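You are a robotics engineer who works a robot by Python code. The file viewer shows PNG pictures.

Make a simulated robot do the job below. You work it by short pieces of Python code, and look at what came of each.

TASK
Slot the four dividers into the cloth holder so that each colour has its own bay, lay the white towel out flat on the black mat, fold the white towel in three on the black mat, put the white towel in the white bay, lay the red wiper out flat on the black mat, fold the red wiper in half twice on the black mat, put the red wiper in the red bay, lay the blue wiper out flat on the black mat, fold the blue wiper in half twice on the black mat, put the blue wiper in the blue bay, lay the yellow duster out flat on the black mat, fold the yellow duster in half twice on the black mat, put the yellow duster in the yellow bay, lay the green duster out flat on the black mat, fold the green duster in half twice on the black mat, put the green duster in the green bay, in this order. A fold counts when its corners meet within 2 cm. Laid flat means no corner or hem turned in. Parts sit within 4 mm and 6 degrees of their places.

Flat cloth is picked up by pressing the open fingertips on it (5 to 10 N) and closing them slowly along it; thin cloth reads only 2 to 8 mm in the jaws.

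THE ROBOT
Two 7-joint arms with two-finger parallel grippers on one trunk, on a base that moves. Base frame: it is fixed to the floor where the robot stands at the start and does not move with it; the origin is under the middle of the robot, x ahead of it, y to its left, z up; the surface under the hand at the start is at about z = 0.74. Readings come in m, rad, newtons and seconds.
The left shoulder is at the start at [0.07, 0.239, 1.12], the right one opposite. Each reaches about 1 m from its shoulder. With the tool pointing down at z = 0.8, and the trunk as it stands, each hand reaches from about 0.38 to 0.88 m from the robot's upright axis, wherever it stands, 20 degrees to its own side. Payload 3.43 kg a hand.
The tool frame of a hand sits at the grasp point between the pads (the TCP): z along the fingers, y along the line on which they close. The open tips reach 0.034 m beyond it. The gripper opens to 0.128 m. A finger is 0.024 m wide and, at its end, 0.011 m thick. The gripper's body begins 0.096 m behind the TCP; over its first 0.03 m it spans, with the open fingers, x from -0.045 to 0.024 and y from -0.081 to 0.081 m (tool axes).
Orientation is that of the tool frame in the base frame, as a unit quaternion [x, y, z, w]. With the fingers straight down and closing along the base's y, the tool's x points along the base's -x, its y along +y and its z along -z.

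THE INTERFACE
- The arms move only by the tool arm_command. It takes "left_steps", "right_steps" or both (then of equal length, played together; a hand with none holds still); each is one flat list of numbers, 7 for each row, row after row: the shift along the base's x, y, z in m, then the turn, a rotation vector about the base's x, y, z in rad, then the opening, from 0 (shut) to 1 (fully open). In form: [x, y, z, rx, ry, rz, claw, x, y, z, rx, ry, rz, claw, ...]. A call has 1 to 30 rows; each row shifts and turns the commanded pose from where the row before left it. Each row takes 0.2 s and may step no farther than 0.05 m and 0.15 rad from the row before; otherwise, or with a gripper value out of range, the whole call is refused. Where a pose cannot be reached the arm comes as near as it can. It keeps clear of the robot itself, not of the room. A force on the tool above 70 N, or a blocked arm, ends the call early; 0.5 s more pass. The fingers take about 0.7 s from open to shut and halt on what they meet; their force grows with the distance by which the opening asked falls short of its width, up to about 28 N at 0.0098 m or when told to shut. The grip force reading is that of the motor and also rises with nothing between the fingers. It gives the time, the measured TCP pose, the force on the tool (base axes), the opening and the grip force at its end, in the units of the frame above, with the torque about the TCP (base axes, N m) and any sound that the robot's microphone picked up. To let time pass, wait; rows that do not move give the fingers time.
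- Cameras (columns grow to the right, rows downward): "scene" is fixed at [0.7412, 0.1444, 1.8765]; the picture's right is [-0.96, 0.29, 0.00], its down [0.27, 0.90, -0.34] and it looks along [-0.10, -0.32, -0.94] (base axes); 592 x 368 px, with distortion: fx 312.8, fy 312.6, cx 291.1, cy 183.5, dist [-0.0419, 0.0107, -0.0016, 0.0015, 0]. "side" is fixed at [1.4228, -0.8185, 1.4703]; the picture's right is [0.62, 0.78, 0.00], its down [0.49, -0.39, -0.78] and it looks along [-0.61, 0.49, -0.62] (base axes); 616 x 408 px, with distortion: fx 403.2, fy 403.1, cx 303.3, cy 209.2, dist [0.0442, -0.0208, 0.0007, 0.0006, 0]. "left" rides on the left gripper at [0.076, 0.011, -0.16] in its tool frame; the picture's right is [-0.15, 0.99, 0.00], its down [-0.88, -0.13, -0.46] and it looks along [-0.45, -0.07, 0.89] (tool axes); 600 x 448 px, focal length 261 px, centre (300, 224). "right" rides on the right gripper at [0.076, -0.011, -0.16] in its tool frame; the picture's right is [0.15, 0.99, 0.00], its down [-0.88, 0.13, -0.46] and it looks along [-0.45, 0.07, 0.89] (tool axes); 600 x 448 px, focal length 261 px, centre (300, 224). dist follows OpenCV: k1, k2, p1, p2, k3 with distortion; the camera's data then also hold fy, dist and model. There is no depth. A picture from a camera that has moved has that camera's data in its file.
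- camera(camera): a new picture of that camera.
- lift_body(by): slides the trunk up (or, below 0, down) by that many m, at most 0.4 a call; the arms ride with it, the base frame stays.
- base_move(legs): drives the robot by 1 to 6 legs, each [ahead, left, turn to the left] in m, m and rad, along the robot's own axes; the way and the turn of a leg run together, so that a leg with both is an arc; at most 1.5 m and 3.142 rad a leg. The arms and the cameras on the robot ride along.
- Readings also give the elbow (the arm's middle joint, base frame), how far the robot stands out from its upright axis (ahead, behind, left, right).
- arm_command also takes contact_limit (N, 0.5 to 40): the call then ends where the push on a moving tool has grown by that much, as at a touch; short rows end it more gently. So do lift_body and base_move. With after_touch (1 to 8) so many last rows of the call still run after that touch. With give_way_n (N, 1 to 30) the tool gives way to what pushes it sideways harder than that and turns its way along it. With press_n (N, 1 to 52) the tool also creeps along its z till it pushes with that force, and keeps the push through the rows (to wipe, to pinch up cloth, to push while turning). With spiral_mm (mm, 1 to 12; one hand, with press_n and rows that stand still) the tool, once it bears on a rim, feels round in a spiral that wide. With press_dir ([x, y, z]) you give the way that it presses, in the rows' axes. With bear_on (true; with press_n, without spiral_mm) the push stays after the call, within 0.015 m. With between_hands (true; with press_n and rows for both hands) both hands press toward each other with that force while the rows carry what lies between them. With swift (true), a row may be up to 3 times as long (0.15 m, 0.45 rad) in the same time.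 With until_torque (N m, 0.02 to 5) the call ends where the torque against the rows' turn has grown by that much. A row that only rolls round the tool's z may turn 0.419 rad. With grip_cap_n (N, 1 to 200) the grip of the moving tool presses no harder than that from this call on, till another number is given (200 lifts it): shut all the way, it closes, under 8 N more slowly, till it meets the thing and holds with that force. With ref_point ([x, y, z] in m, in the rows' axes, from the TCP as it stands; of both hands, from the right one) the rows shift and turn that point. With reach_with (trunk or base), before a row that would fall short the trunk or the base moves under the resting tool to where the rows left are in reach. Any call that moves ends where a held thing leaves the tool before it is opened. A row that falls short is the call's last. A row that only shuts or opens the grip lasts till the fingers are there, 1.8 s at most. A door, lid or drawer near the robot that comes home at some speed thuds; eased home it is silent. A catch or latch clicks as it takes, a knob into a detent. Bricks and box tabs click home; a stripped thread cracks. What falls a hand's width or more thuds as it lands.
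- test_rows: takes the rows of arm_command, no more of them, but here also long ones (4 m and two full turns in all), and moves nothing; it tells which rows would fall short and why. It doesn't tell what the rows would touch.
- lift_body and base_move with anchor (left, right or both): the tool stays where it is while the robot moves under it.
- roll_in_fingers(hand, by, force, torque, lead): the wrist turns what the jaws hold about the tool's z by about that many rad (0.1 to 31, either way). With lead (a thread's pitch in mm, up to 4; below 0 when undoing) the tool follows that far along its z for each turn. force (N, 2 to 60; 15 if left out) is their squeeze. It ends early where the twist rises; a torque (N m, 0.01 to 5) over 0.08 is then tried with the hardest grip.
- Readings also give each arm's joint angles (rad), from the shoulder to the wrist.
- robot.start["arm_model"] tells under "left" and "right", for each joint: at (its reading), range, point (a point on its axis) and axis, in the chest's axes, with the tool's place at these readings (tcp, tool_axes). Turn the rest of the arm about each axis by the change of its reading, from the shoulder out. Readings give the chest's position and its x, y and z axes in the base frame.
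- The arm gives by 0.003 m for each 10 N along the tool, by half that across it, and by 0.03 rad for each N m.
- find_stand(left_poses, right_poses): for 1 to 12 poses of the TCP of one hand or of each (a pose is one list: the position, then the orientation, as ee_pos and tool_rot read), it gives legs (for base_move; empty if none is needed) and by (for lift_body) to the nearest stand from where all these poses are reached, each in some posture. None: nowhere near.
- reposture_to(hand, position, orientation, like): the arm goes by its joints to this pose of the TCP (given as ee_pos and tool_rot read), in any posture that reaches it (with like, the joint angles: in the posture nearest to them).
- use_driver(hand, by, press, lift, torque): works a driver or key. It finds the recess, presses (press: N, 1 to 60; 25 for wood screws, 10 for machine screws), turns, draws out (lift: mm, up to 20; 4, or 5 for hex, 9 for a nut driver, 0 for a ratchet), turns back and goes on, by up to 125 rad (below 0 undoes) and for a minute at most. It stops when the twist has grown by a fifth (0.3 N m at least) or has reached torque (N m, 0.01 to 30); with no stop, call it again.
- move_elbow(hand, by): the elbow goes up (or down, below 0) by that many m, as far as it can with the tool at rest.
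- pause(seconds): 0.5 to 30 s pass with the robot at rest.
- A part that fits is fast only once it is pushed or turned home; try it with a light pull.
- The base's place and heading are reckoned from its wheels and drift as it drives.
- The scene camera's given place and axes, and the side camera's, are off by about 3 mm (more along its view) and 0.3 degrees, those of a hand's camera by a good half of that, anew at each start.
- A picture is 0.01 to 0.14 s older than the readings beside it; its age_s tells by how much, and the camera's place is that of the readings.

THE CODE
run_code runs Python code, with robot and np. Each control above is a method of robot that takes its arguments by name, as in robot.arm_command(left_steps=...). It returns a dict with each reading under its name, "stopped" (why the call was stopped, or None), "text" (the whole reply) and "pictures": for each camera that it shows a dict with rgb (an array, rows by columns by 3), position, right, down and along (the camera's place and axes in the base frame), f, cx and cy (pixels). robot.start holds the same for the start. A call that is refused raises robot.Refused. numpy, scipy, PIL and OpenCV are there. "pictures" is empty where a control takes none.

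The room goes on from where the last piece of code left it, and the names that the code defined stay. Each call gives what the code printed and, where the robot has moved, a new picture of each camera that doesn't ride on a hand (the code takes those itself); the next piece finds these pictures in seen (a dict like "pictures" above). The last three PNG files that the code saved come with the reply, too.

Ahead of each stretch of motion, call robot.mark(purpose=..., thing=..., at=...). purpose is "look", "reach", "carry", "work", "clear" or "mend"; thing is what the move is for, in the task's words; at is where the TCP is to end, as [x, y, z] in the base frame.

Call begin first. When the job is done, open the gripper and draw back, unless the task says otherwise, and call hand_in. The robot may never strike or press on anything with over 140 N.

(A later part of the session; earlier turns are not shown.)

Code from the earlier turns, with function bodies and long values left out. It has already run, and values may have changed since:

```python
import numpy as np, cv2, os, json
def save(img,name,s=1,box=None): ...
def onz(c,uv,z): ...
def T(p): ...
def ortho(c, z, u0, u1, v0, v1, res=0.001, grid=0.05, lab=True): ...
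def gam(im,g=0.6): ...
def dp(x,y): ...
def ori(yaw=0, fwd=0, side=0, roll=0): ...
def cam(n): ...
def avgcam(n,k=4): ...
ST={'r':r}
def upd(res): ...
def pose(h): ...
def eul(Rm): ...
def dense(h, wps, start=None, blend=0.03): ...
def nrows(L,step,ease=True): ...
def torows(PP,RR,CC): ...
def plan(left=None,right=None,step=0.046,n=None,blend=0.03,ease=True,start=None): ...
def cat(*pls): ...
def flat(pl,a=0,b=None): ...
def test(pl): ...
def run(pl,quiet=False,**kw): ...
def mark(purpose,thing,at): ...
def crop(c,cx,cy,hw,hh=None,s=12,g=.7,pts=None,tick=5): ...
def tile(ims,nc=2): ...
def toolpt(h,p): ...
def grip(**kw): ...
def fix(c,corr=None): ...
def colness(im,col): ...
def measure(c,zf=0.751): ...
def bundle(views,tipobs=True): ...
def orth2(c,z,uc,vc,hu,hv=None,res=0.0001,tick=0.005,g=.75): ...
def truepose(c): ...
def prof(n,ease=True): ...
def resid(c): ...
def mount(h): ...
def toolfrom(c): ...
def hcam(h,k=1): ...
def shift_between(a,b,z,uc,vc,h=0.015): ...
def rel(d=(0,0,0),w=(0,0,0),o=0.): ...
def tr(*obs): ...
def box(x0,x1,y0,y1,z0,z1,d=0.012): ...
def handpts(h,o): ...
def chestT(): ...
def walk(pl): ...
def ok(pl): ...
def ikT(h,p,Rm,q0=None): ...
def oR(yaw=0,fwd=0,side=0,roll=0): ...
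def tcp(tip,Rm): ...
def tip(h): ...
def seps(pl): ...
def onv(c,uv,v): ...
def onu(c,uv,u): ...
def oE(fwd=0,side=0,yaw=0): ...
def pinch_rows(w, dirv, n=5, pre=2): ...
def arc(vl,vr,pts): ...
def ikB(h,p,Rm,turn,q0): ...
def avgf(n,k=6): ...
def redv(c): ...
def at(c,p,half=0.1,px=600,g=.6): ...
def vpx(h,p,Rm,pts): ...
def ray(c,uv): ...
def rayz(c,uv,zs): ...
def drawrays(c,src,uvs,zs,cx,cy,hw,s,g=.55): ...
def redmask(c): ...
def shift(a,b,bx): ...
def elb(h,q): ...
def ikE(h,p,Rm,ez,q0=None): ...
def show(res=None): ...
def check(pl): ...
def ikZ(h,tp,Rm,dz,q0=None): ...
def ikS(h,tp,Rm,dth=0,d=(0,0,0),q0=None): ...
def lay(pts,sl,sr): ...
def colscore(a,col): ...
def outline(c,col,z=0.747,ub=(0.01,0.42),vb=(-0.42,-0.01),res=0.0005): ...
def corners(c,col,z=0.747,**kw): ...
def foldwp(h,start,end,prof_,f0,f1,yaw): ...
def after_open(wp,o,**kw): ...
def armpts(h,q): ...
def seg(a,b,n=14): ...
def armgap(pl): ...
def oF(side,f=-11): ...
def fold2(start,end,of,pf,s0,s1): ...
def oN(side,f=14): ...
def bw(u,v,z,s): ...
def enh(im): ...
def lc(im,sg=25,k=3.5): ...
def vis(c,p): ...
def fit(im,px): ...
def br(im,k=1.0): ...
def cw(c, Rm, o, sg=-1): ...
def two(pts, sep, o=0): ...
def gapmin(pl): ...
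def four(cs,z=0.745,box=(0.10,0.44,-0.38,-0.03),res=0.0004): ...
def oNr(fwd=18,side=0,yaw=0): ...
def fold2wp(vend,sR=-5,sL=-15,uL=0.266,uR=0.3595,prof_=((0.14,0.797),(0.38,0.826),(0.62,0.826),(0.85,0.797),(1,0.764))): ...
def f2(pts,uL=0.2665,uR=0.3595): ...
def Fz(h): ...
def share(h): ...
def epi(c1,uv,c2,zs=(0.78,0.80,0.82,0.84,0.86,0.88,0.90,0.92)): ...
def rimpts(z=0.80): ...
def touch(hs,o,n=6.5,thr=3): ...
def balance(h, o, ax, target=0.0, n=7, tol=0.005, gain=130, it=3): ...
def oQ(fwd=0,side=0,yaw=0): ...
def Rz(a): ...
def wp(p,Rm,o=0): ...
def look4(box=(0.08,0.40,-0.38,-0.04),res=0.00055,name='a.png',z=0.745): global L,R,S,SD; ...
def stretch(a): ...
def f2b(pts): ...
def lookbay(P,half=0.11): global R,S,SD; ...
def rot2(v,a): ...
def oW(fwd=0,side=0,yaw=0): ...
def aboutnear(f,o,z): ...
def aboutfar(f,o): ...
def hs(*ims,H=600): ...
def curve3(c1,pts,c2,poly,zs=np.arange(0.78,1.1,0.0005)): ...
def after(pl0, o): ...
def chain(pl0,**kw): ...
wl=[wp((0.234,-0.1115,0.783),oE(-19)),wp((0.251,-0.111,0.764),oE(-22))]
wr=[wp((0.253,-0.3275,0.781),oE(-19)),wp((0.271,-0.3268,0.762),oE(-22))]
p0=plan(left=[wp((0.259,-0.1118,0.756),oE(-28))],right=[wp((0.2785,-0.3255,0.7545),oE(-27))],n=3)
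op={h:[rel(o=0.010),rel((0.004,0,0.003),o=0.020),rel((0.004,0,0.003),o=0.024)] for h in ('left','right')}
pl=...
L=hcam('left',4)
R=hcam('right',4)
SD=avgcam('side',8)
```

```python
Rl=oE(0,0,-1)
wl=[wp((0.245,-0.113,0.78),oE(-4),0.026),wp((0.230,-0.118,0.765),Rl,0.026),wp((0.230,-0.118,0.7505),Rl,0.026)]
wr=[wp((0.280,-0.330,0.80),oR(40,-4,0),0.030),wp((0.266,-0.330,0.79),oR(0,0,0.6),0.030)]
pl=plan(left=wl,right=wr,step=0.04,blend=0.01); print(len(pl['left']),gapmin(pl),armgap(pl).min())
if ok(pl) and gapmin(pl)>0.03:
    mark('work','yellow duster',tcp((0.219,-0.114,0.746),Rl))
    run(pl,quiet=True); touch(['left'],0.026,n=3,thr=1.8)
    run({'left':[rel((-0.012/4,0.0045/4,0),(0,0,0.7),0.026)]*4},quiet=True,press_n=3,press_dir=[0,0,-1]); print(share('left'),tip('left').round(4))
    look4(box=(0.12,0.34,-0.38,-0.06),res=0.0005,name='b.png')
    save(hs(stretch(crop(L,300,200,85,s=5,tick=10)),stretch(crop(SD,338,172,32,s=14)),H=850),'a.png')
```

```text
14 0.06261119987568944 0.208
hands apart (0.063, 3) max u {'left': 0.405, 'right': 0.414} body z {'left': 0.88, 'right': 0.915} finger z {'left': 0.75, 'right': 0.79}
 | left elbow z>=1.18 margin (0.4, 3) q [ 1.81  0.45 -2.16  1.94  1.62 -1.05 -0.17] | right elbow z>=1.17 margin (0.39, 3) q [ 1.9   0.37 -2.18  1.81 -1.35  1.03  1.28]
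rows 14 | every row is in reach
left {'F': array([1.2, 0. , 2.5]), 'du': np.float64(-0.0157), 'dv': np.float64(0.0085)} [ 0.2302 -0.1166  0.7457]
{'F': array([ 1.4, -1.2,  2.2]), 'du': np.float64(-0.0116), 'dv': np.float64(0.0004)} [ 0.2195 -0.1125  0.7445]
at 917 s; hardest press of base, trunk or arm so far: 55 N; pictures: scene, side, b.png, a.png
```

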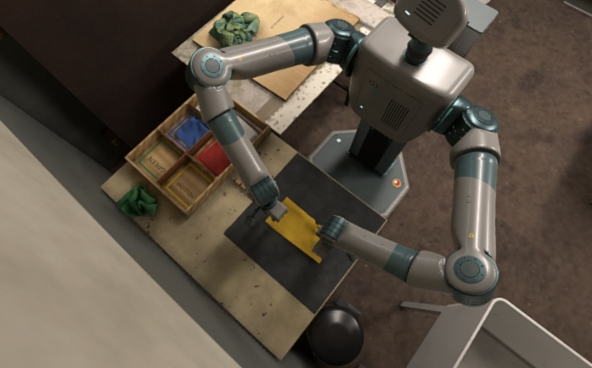

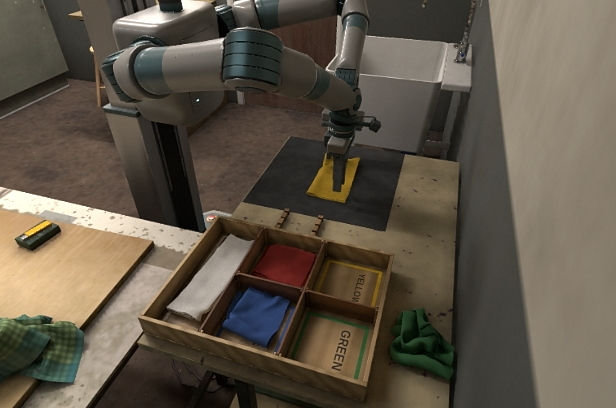

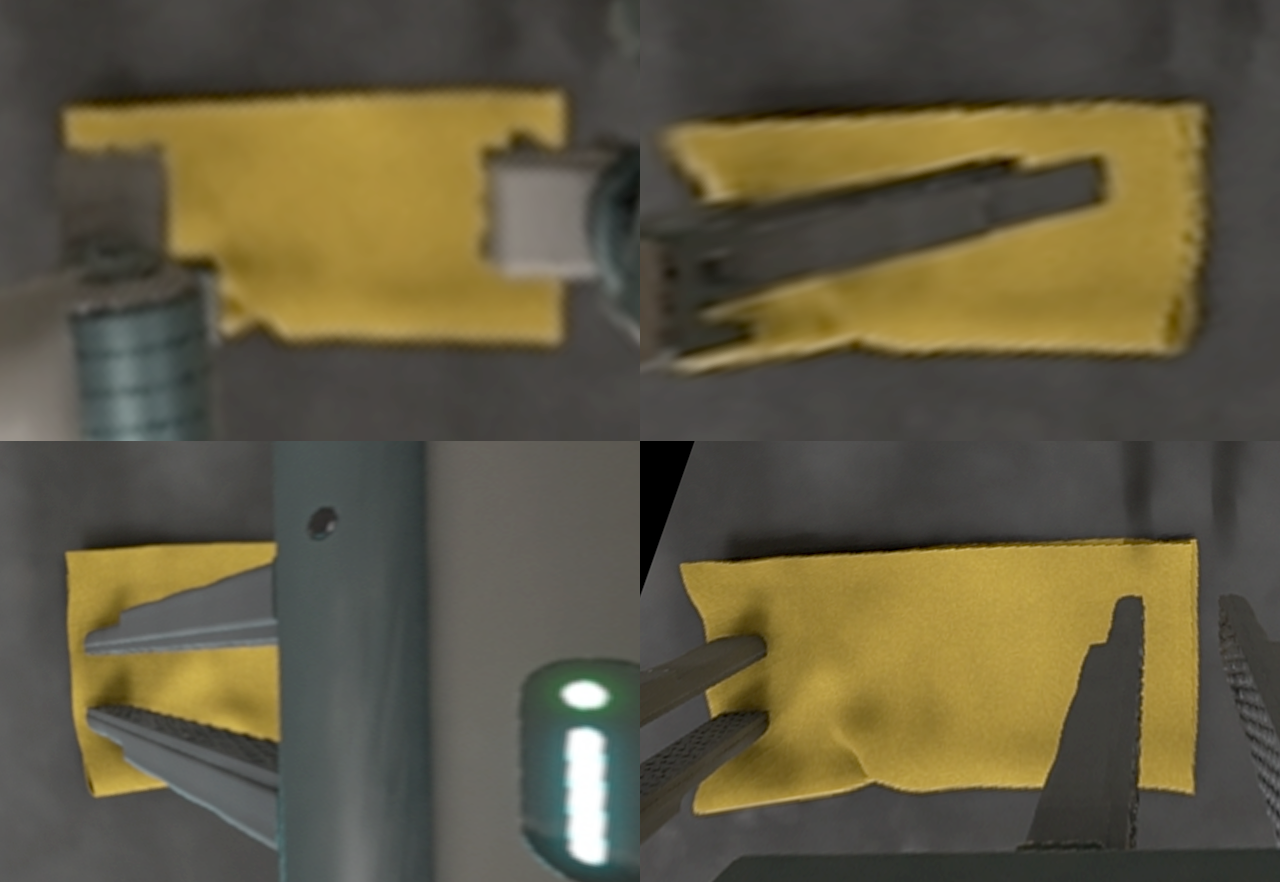

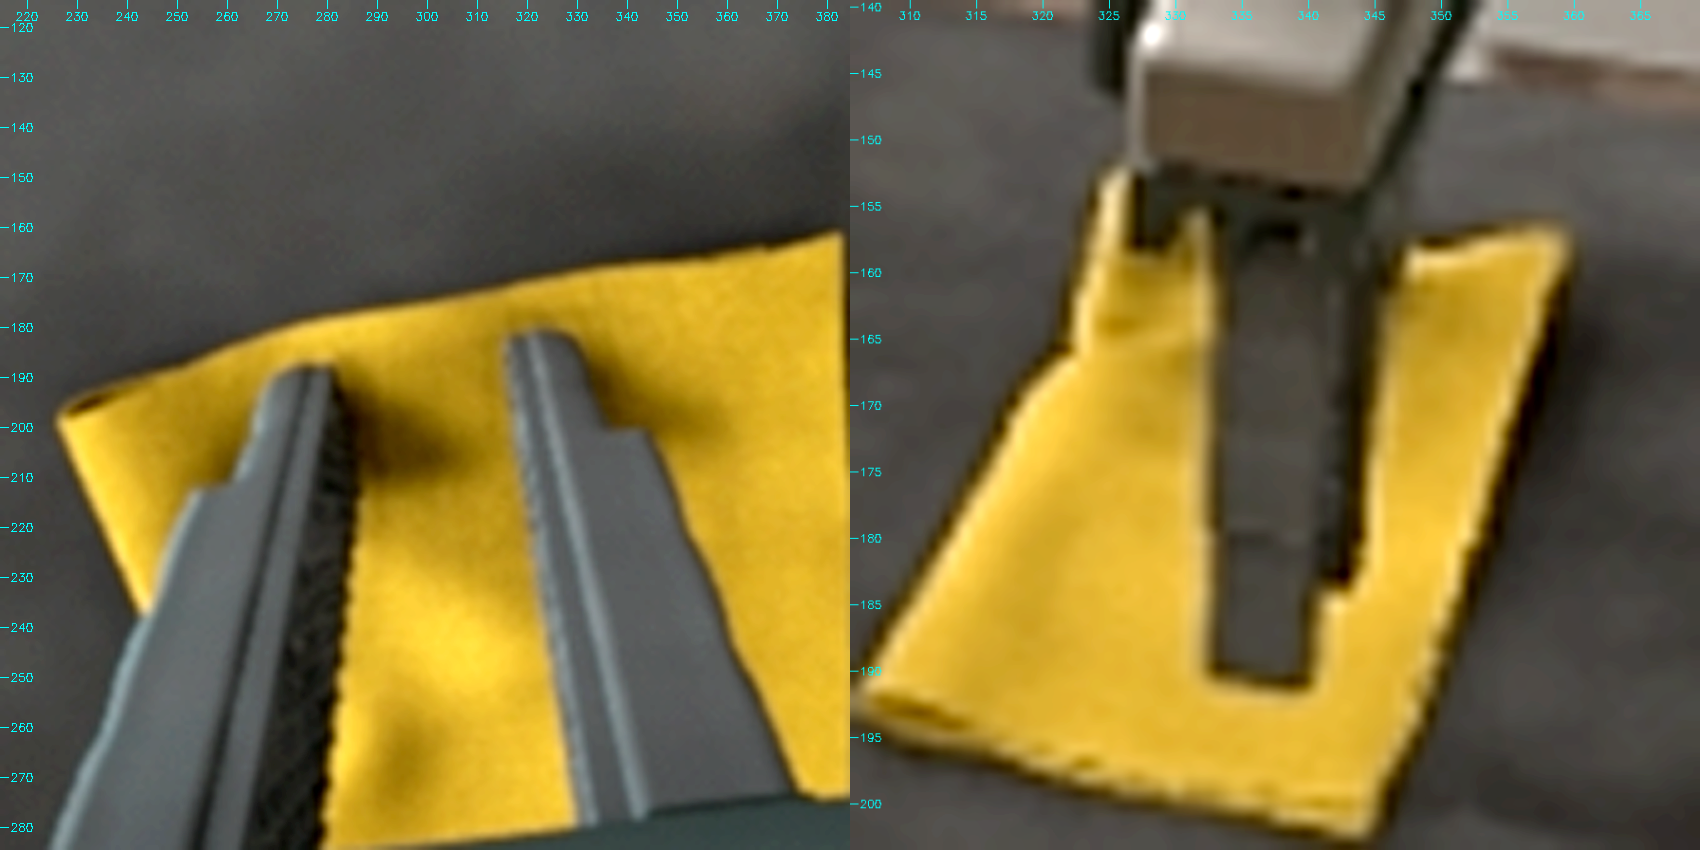

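```python
Rl=oNr(25,2.3); t=tip('left')
wl=[wp(t+(0,0,0.03),oE(0,0,3),0.026),wp((0.195,-0.17,0.815),ori(0,14,0,-45),0.028),wp((0.170,-0.27,0.812),oNr(24,2,-6),0.030),wp((0.167,-0.323,0.787),Rl,0.030),wp((0.171,-0.327,0.767),Rl,0.030)]
wr=[wp((0.264,-0.330,0.772),oR(0,0,0.6),0.030)]
pl=plan(left=wl,right=wr,step=0.042,blend=0.015); print(len(pl['left']),gapmin(pl),armgap(pl).min())
if ok(pl) and gapmin(pl)>0.028:
    mark('reach','yellow duster',tcp((0.177,-0.327,0.749),Rl))
    run(pl,quiet=True); print(tip('left'),tip('right'))
    look4(box=(0.13,0.32,-0.38,-0.07),res=0.00045,name='b.png')
    save(hs(ortho(fix(L),0.746,0.14,0.22,-0.365,-0.285,0.00015,0.01),ortho(fix(R),0.745,0.22,0.30,-0.365,-0.285,0.00015,0.01),H=600),'a.png')
```

```text
17 0.042311432525670795 0.164
hands apart (0.042, 10) max u {'left': 0.304, 'right': 0.366} body z {'left': 0.869, 'right': 0.901} finger z {'left': 0.744, 'right': 0.772}
 | left elbow z>=1.17 margin (0.28, 4) q [ 1.74 -0.09 -2.    2.03  1.17 -1.37  2.23] | right elbow z>=1.21 margin (0.36, 3) q [ 1.88  0.36 -2.2   1.8  -1.37  1.    1.28]
rows 17 | every row is in reach
[ 0.1712 -0.3282  0.7653] [ 0.2655 -0.3313  0.7732]
at 921 s; hardest press of base, trunk or arm so far: 55 N; pictures: scene, side, b.png, a.png
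```

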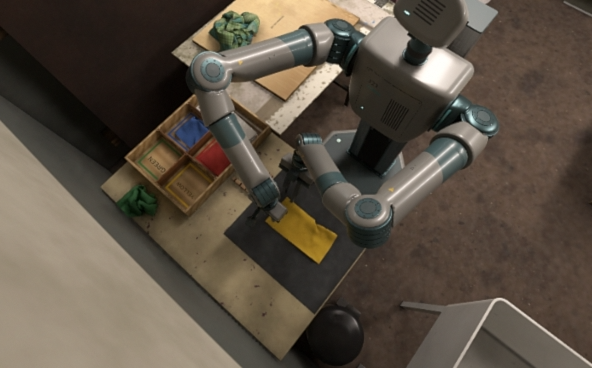

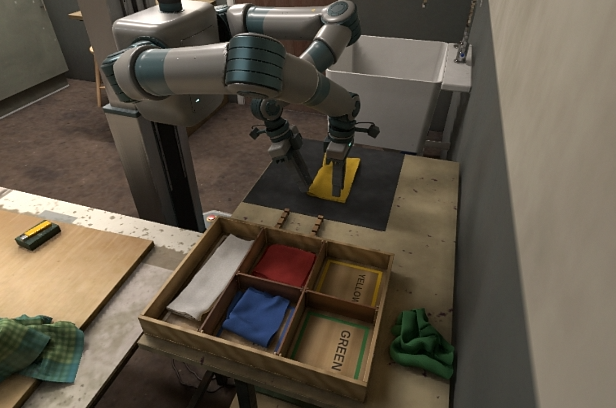

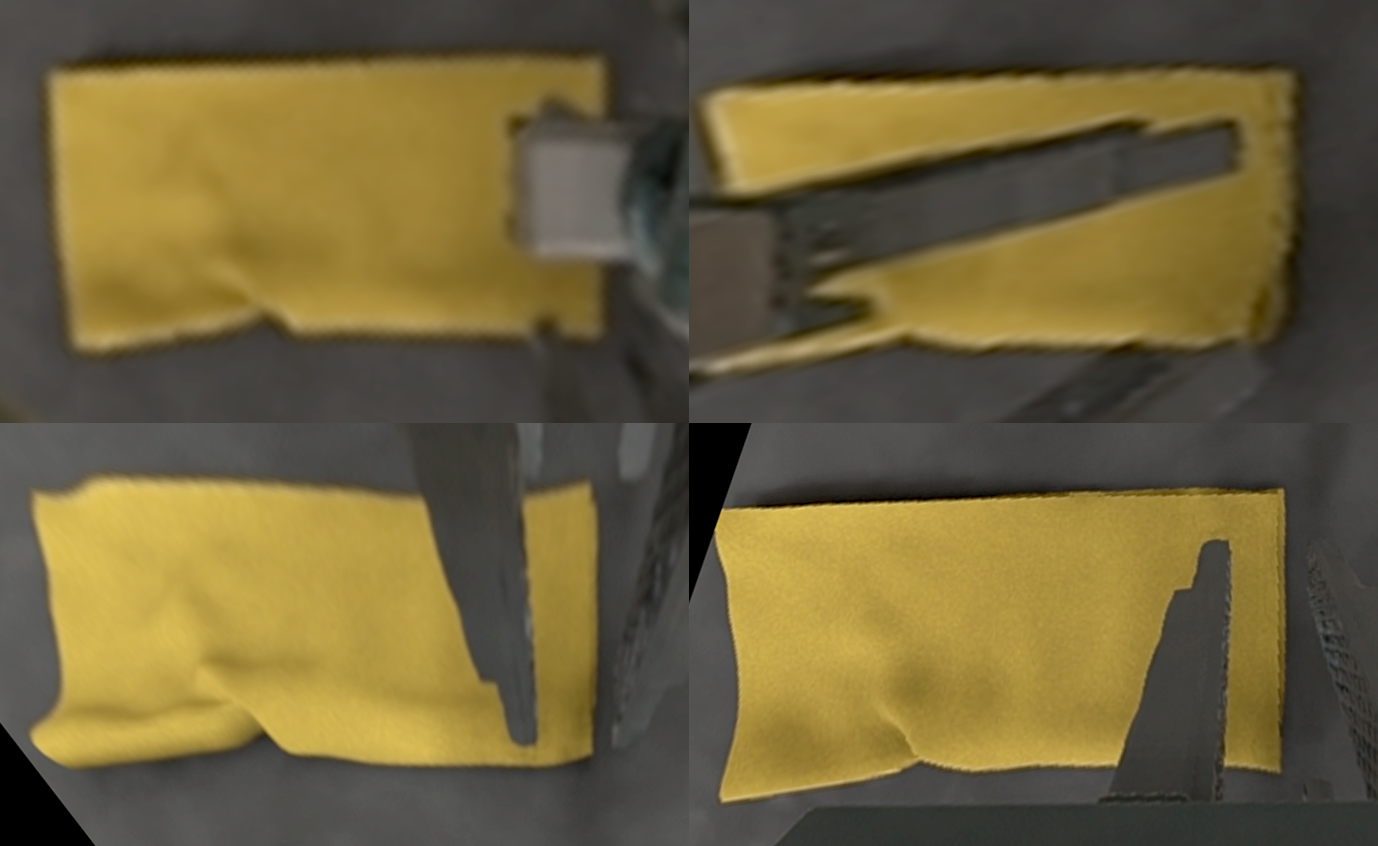

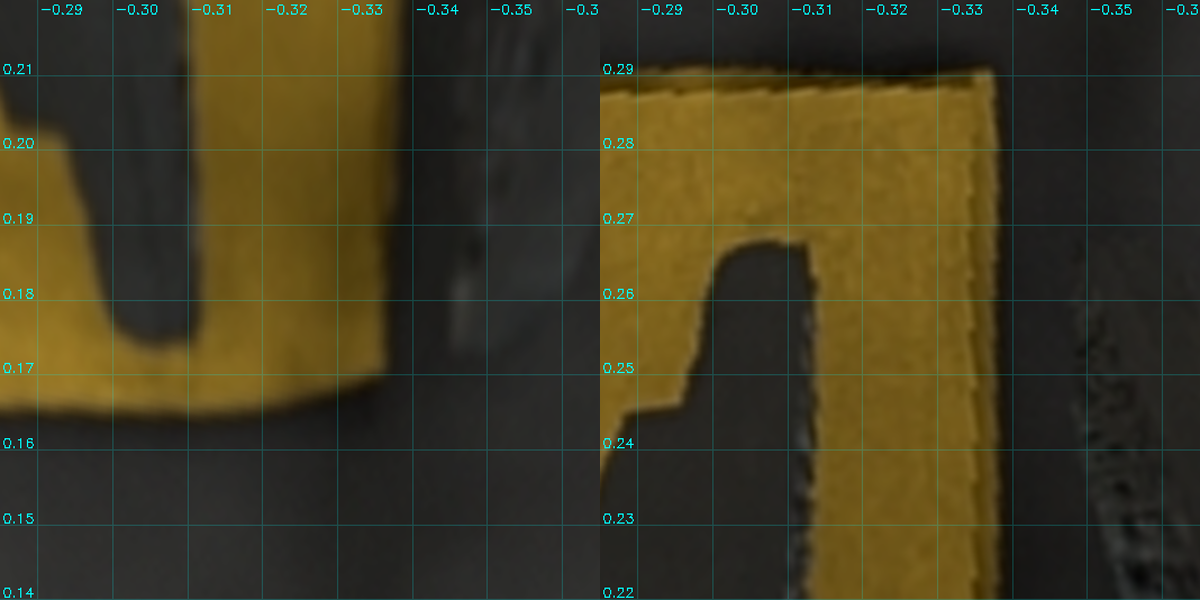

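```python
pl=plan(left=[wp((0.1755,-0.3255,0.757),Rl,0.030),wp((0.177,-0.3255,0.7525),Rl,0.030)],right=[wp((0.263,-0.3285,0.760),oR(0,0,0.6),0.030)],n=3,blend=0.003)
mark('work','yellow duster',tcp((0.177,-0.3255,0.749),Rl))
run(pl,quiet=True); touch(['left'],0.030,n=6)
L0=hcam('left',2)
rows=[rel(o=x) for x in np.linspace(0.030,0.004,7)[1:]]+[rel(o=0)]*2
run({'left':rows},quiet=True,press_n=6,press_dir=[0,0,-1])
print(ST['r']['left_opening'],tip('left'),share('left'))
look4(box=(0.13,0.32,-0.38,-0.19),res=0.0003,name='b.png')
save(hs(crop(L0,300,190,45,s=7),crop(L,300,190,45,s=7),crop(SD,325,192,28,s=12),H=630),'a.png')
```

```text
left {'F': array([-0.4,  0.4,  4.9]), 'du': np.float64(-0.0103), 'dv': np.float64(-0.0241)} [ 0.1769 -0.326   0.7481]
0.0066 [ 0.1757 -0.3268  0.7481] {'F': array([-1. , -0.1,  6.2]), 'du': np.float64(-0.0071), 'dv': np.float64(-0.0003)}
at 932 s; hardest press of base, trunk or arm so far: 55 N; pictures: scene, side, b.png, a.png
```

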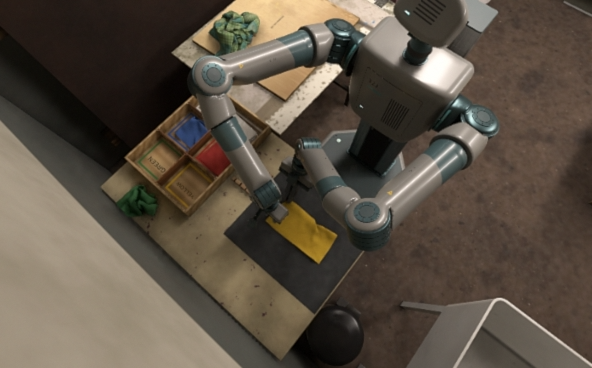

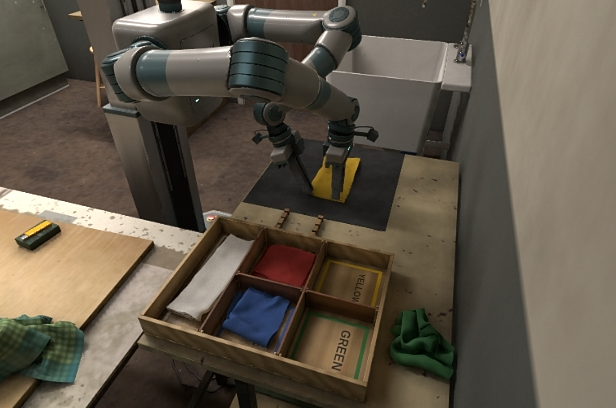

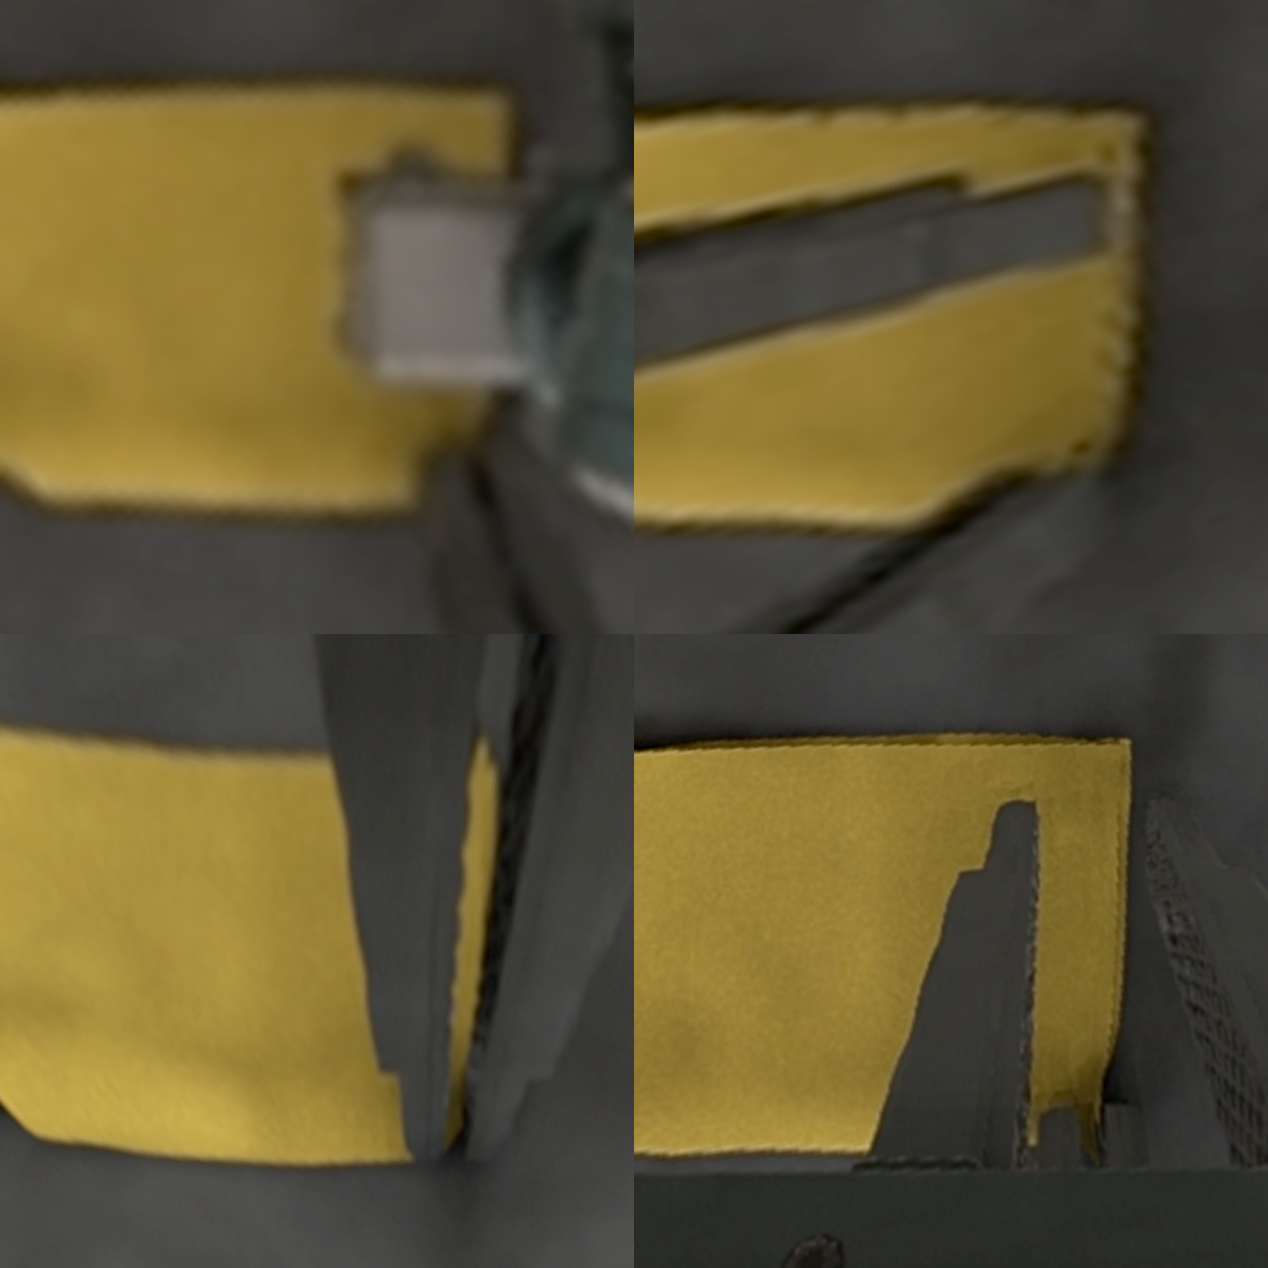

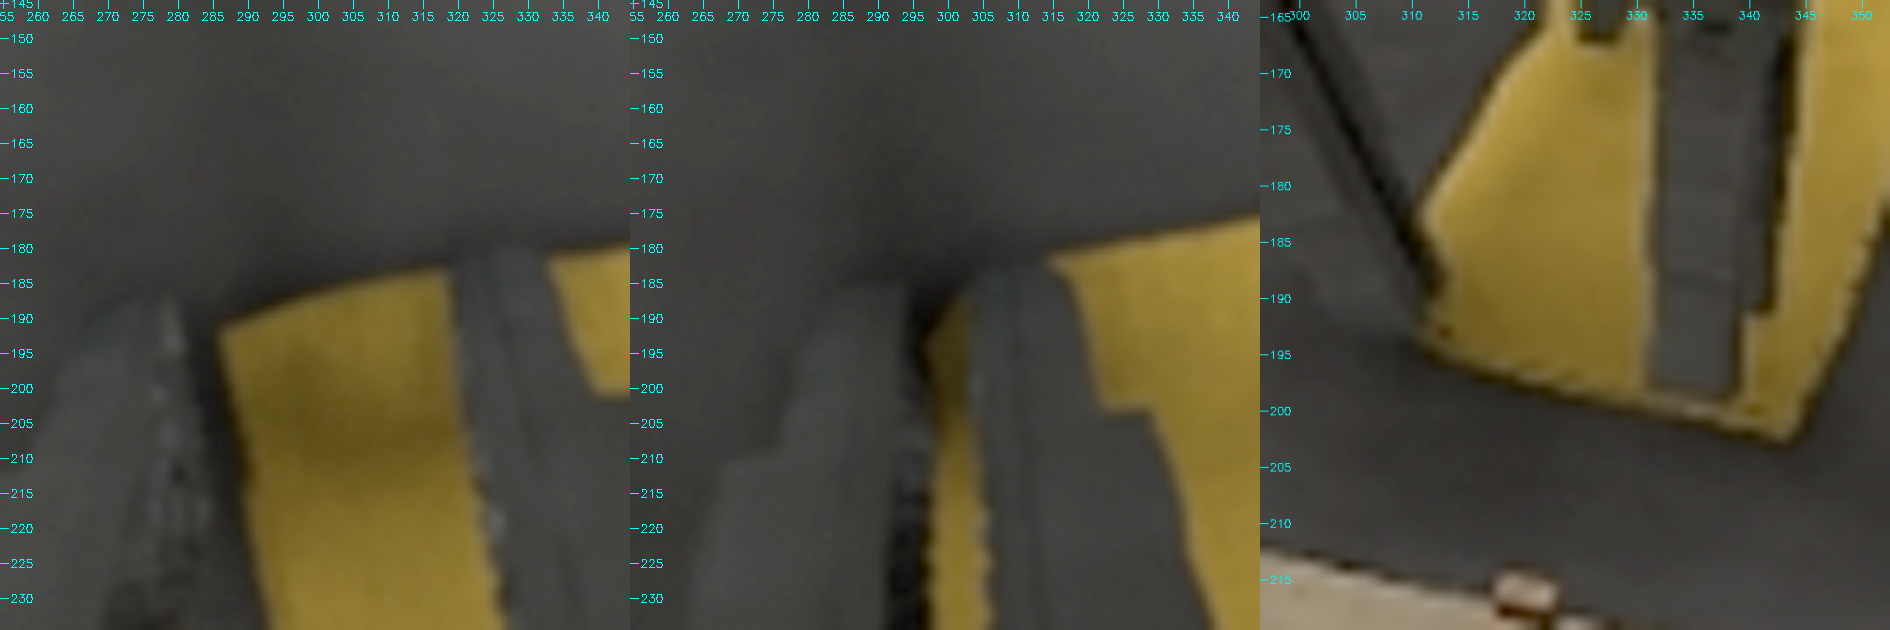

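```python
pl=plan(right=[wp((0.2625,-0.329,0.7495),oR(0,0,0.6),0.030)],n=2)
mark('work','yellow duster',tcp((0.2625,-0.329,0.745),oR(0,0,0.6)))
run(pl,quiet=True); touch(['right'],0.030,n=3.5,thr=2)
mark('work','yellow duster',pose('left')[0]+[0.003,0.006,0.018])
run({'left':[rel((0.0003,0.0005,0.002)),rel((0.0005,0.001,0.003)),rel((0.001,0.002,0.005)),rel((0.001,0.002,0.005)),rel((0.0005,0.001,0.003))]},quiet=True)
print(ST['r']['left_opening'],tip('left'),share('left')['F'],tip('right'),share('right'))
look4(box=(0.13,0.32,-0.38,-0.19),res=0.0003,name='b.png'); SD=avgcam('side',8)
save(hs(crop(L,300,190,45,s=7),crop(R,300,205,45,s=7),crop(SD,325,190,28,s=12),H=630),'a.png')
```

```text
right {'F': array([-1.5, -0.9,  4.8]), 'du': np.float64(0.012), 'dv': np.float64(0.0228)} [ 0.2634 -0.33    0.7435]
0.0019 [ 0.1792 -0.3191  0.7656] [0.5 0.4 0.4] [ 0.2634 -0.3299  0.7435] {'F': array([-1.4, -1. ,  5. ]), 'du': np.float64(0.0089), 'dv': np.float64(0.0092)}
at 936 s; hardest press of base, trunk or arm so far: 55 N; pictures: scene, side, b.png, a.png
```

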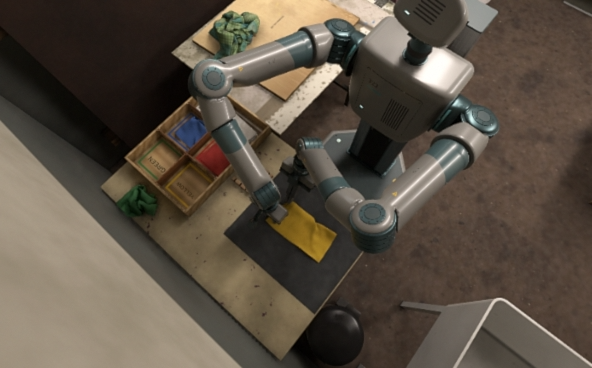

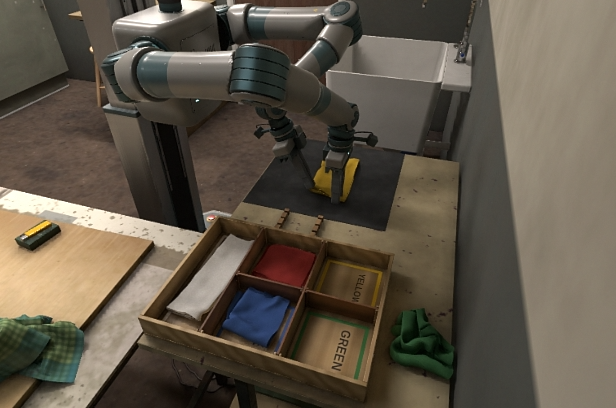

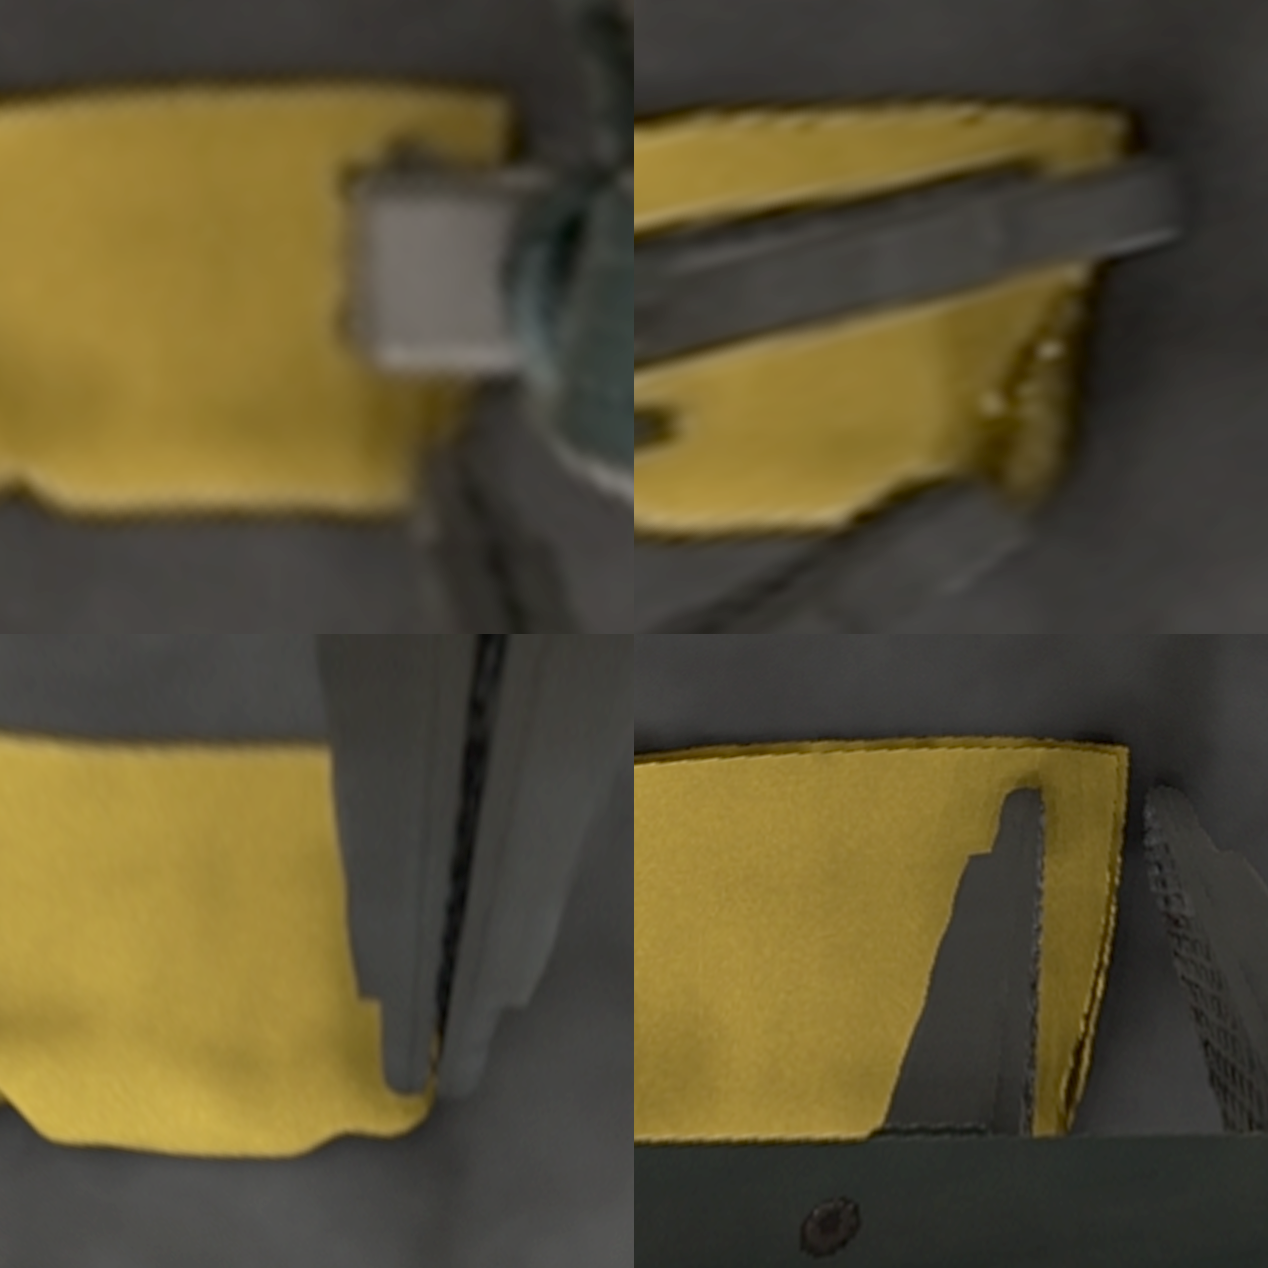

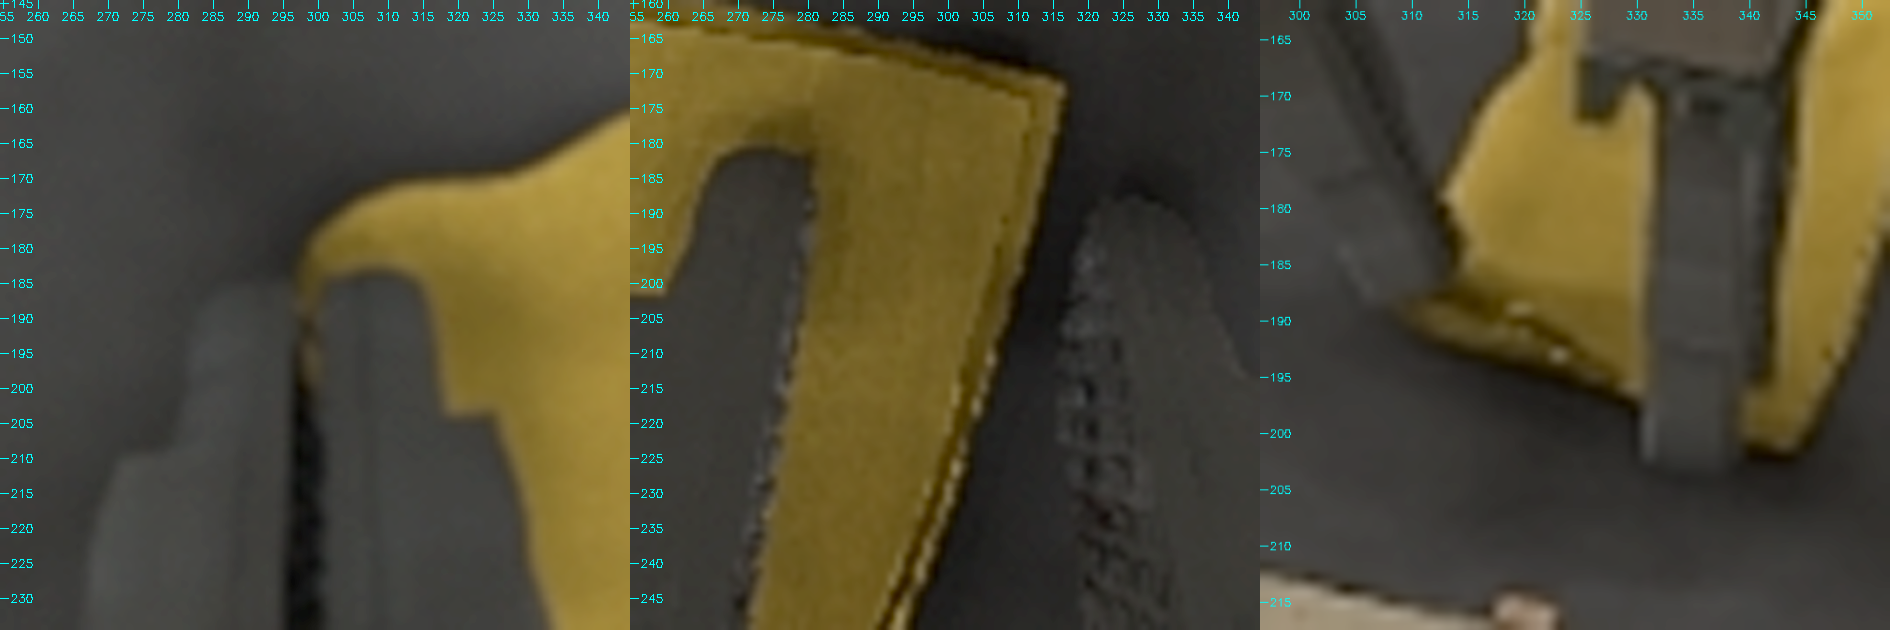

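```python
mark('work','yellow duster',pose('left')[0]+[0.004,0.031,0.016])
run({'left':[rel((0.0005,0.003,0.003)),rel((0.001,0.006,0.005)),rel((0.001,0.008,0.004)),rel((0.001,0.008,0.003)),rel((0.0005,0.006,0.001))]},quiet=True)
print(ST['r']['left_opening'],tip('left'),share('left')['F'],tip('right'),share('right'))
R=hcam('right',3);L=hcam('left',2);SD=avgcam('side',10)
save(hs(crop(L,300,190,60,s=5,tick=10),crop(R,300,205,45,s=7),crop(SD,328,188,28,s=12),H=630),'a.png')
```

```text
0.0019 [ 0.1845 -0.2873  0.7806] [ 2.6 -1.8 -1.3] [ 0.2632 -0.3276  0.7446] {'F': array([-1.3,  2. ,  5.1]), 'du': np.float64(-0.0072), 'dv': np.float64(0.015)}
at 937 s; hardest press of base, trunk or arm so far: 55 N; pictures: scene, side, a.png
```

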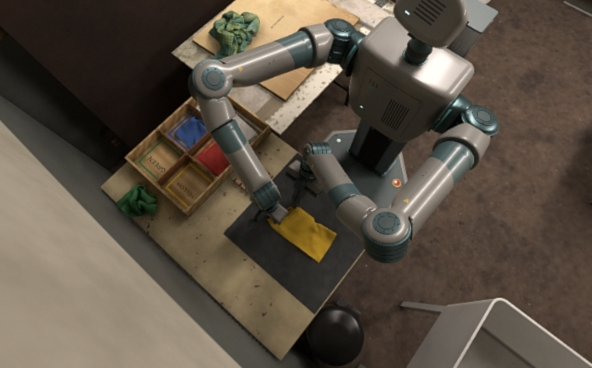

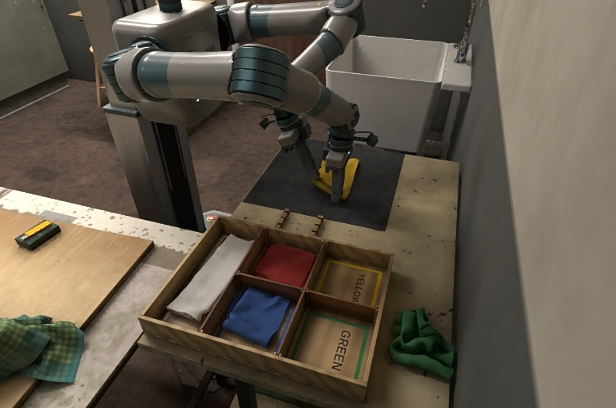

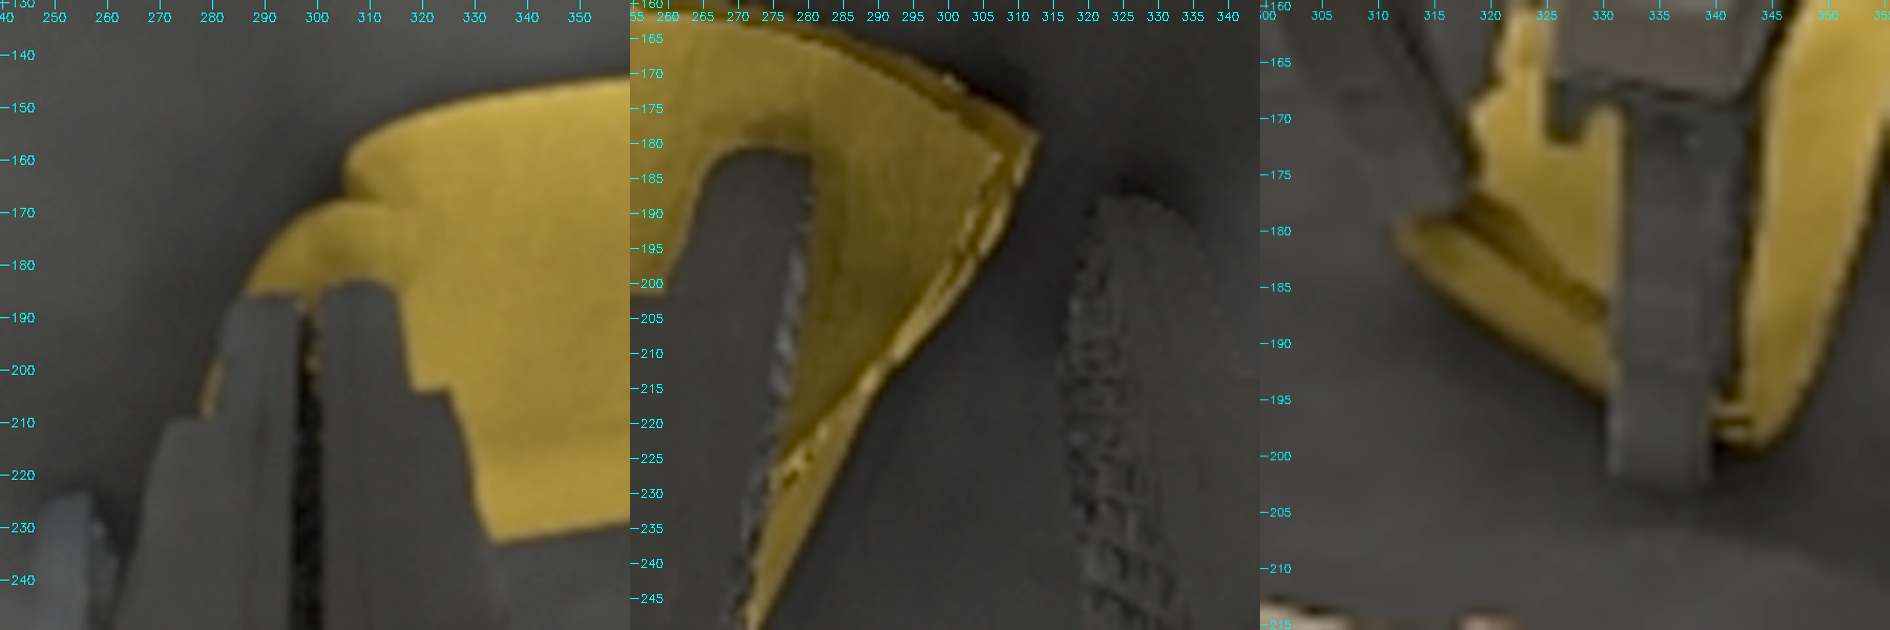

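```python
mark('work','yellow duster',pose('right')[0]+[0,0.013,0])
run({'right':pinch_rows(0.030,(0,1,0),n=5,pre=0)},quiet=True,press_n=4,press_dir=[0,0,-1])
print(ST['r']['left_opening'],ST['r']['right_opening'],share('left')['F'],tip('left'),tip('right'),share('right'))
look4(box=(0.13,0.32,-0.38,-0.07),res=0.00045,name='b.png'); SD=avgcam('side',10)
save(hs(crop(L,300,190,60,s=5,tick=10),crop(R,300,195,45,s=7),crop(SD,328,188,28,s=12),H=630),'a.png')
```

```text
0.0019 0.0035 [ 1.3 -0.4 -0.8] [ 0.1846 -0.2888  0.7804] [ 0.2642 -0.3161  0.7443] {'F': array([-2.4, -2.7,  4.7]), 'du': np.float64(0.0039), 'dv': np.float64(0.0104)}
at 944 s; hardest press of base, trunk or arm so far: 55 N; pictures: scene, side, b.png, a.png
```

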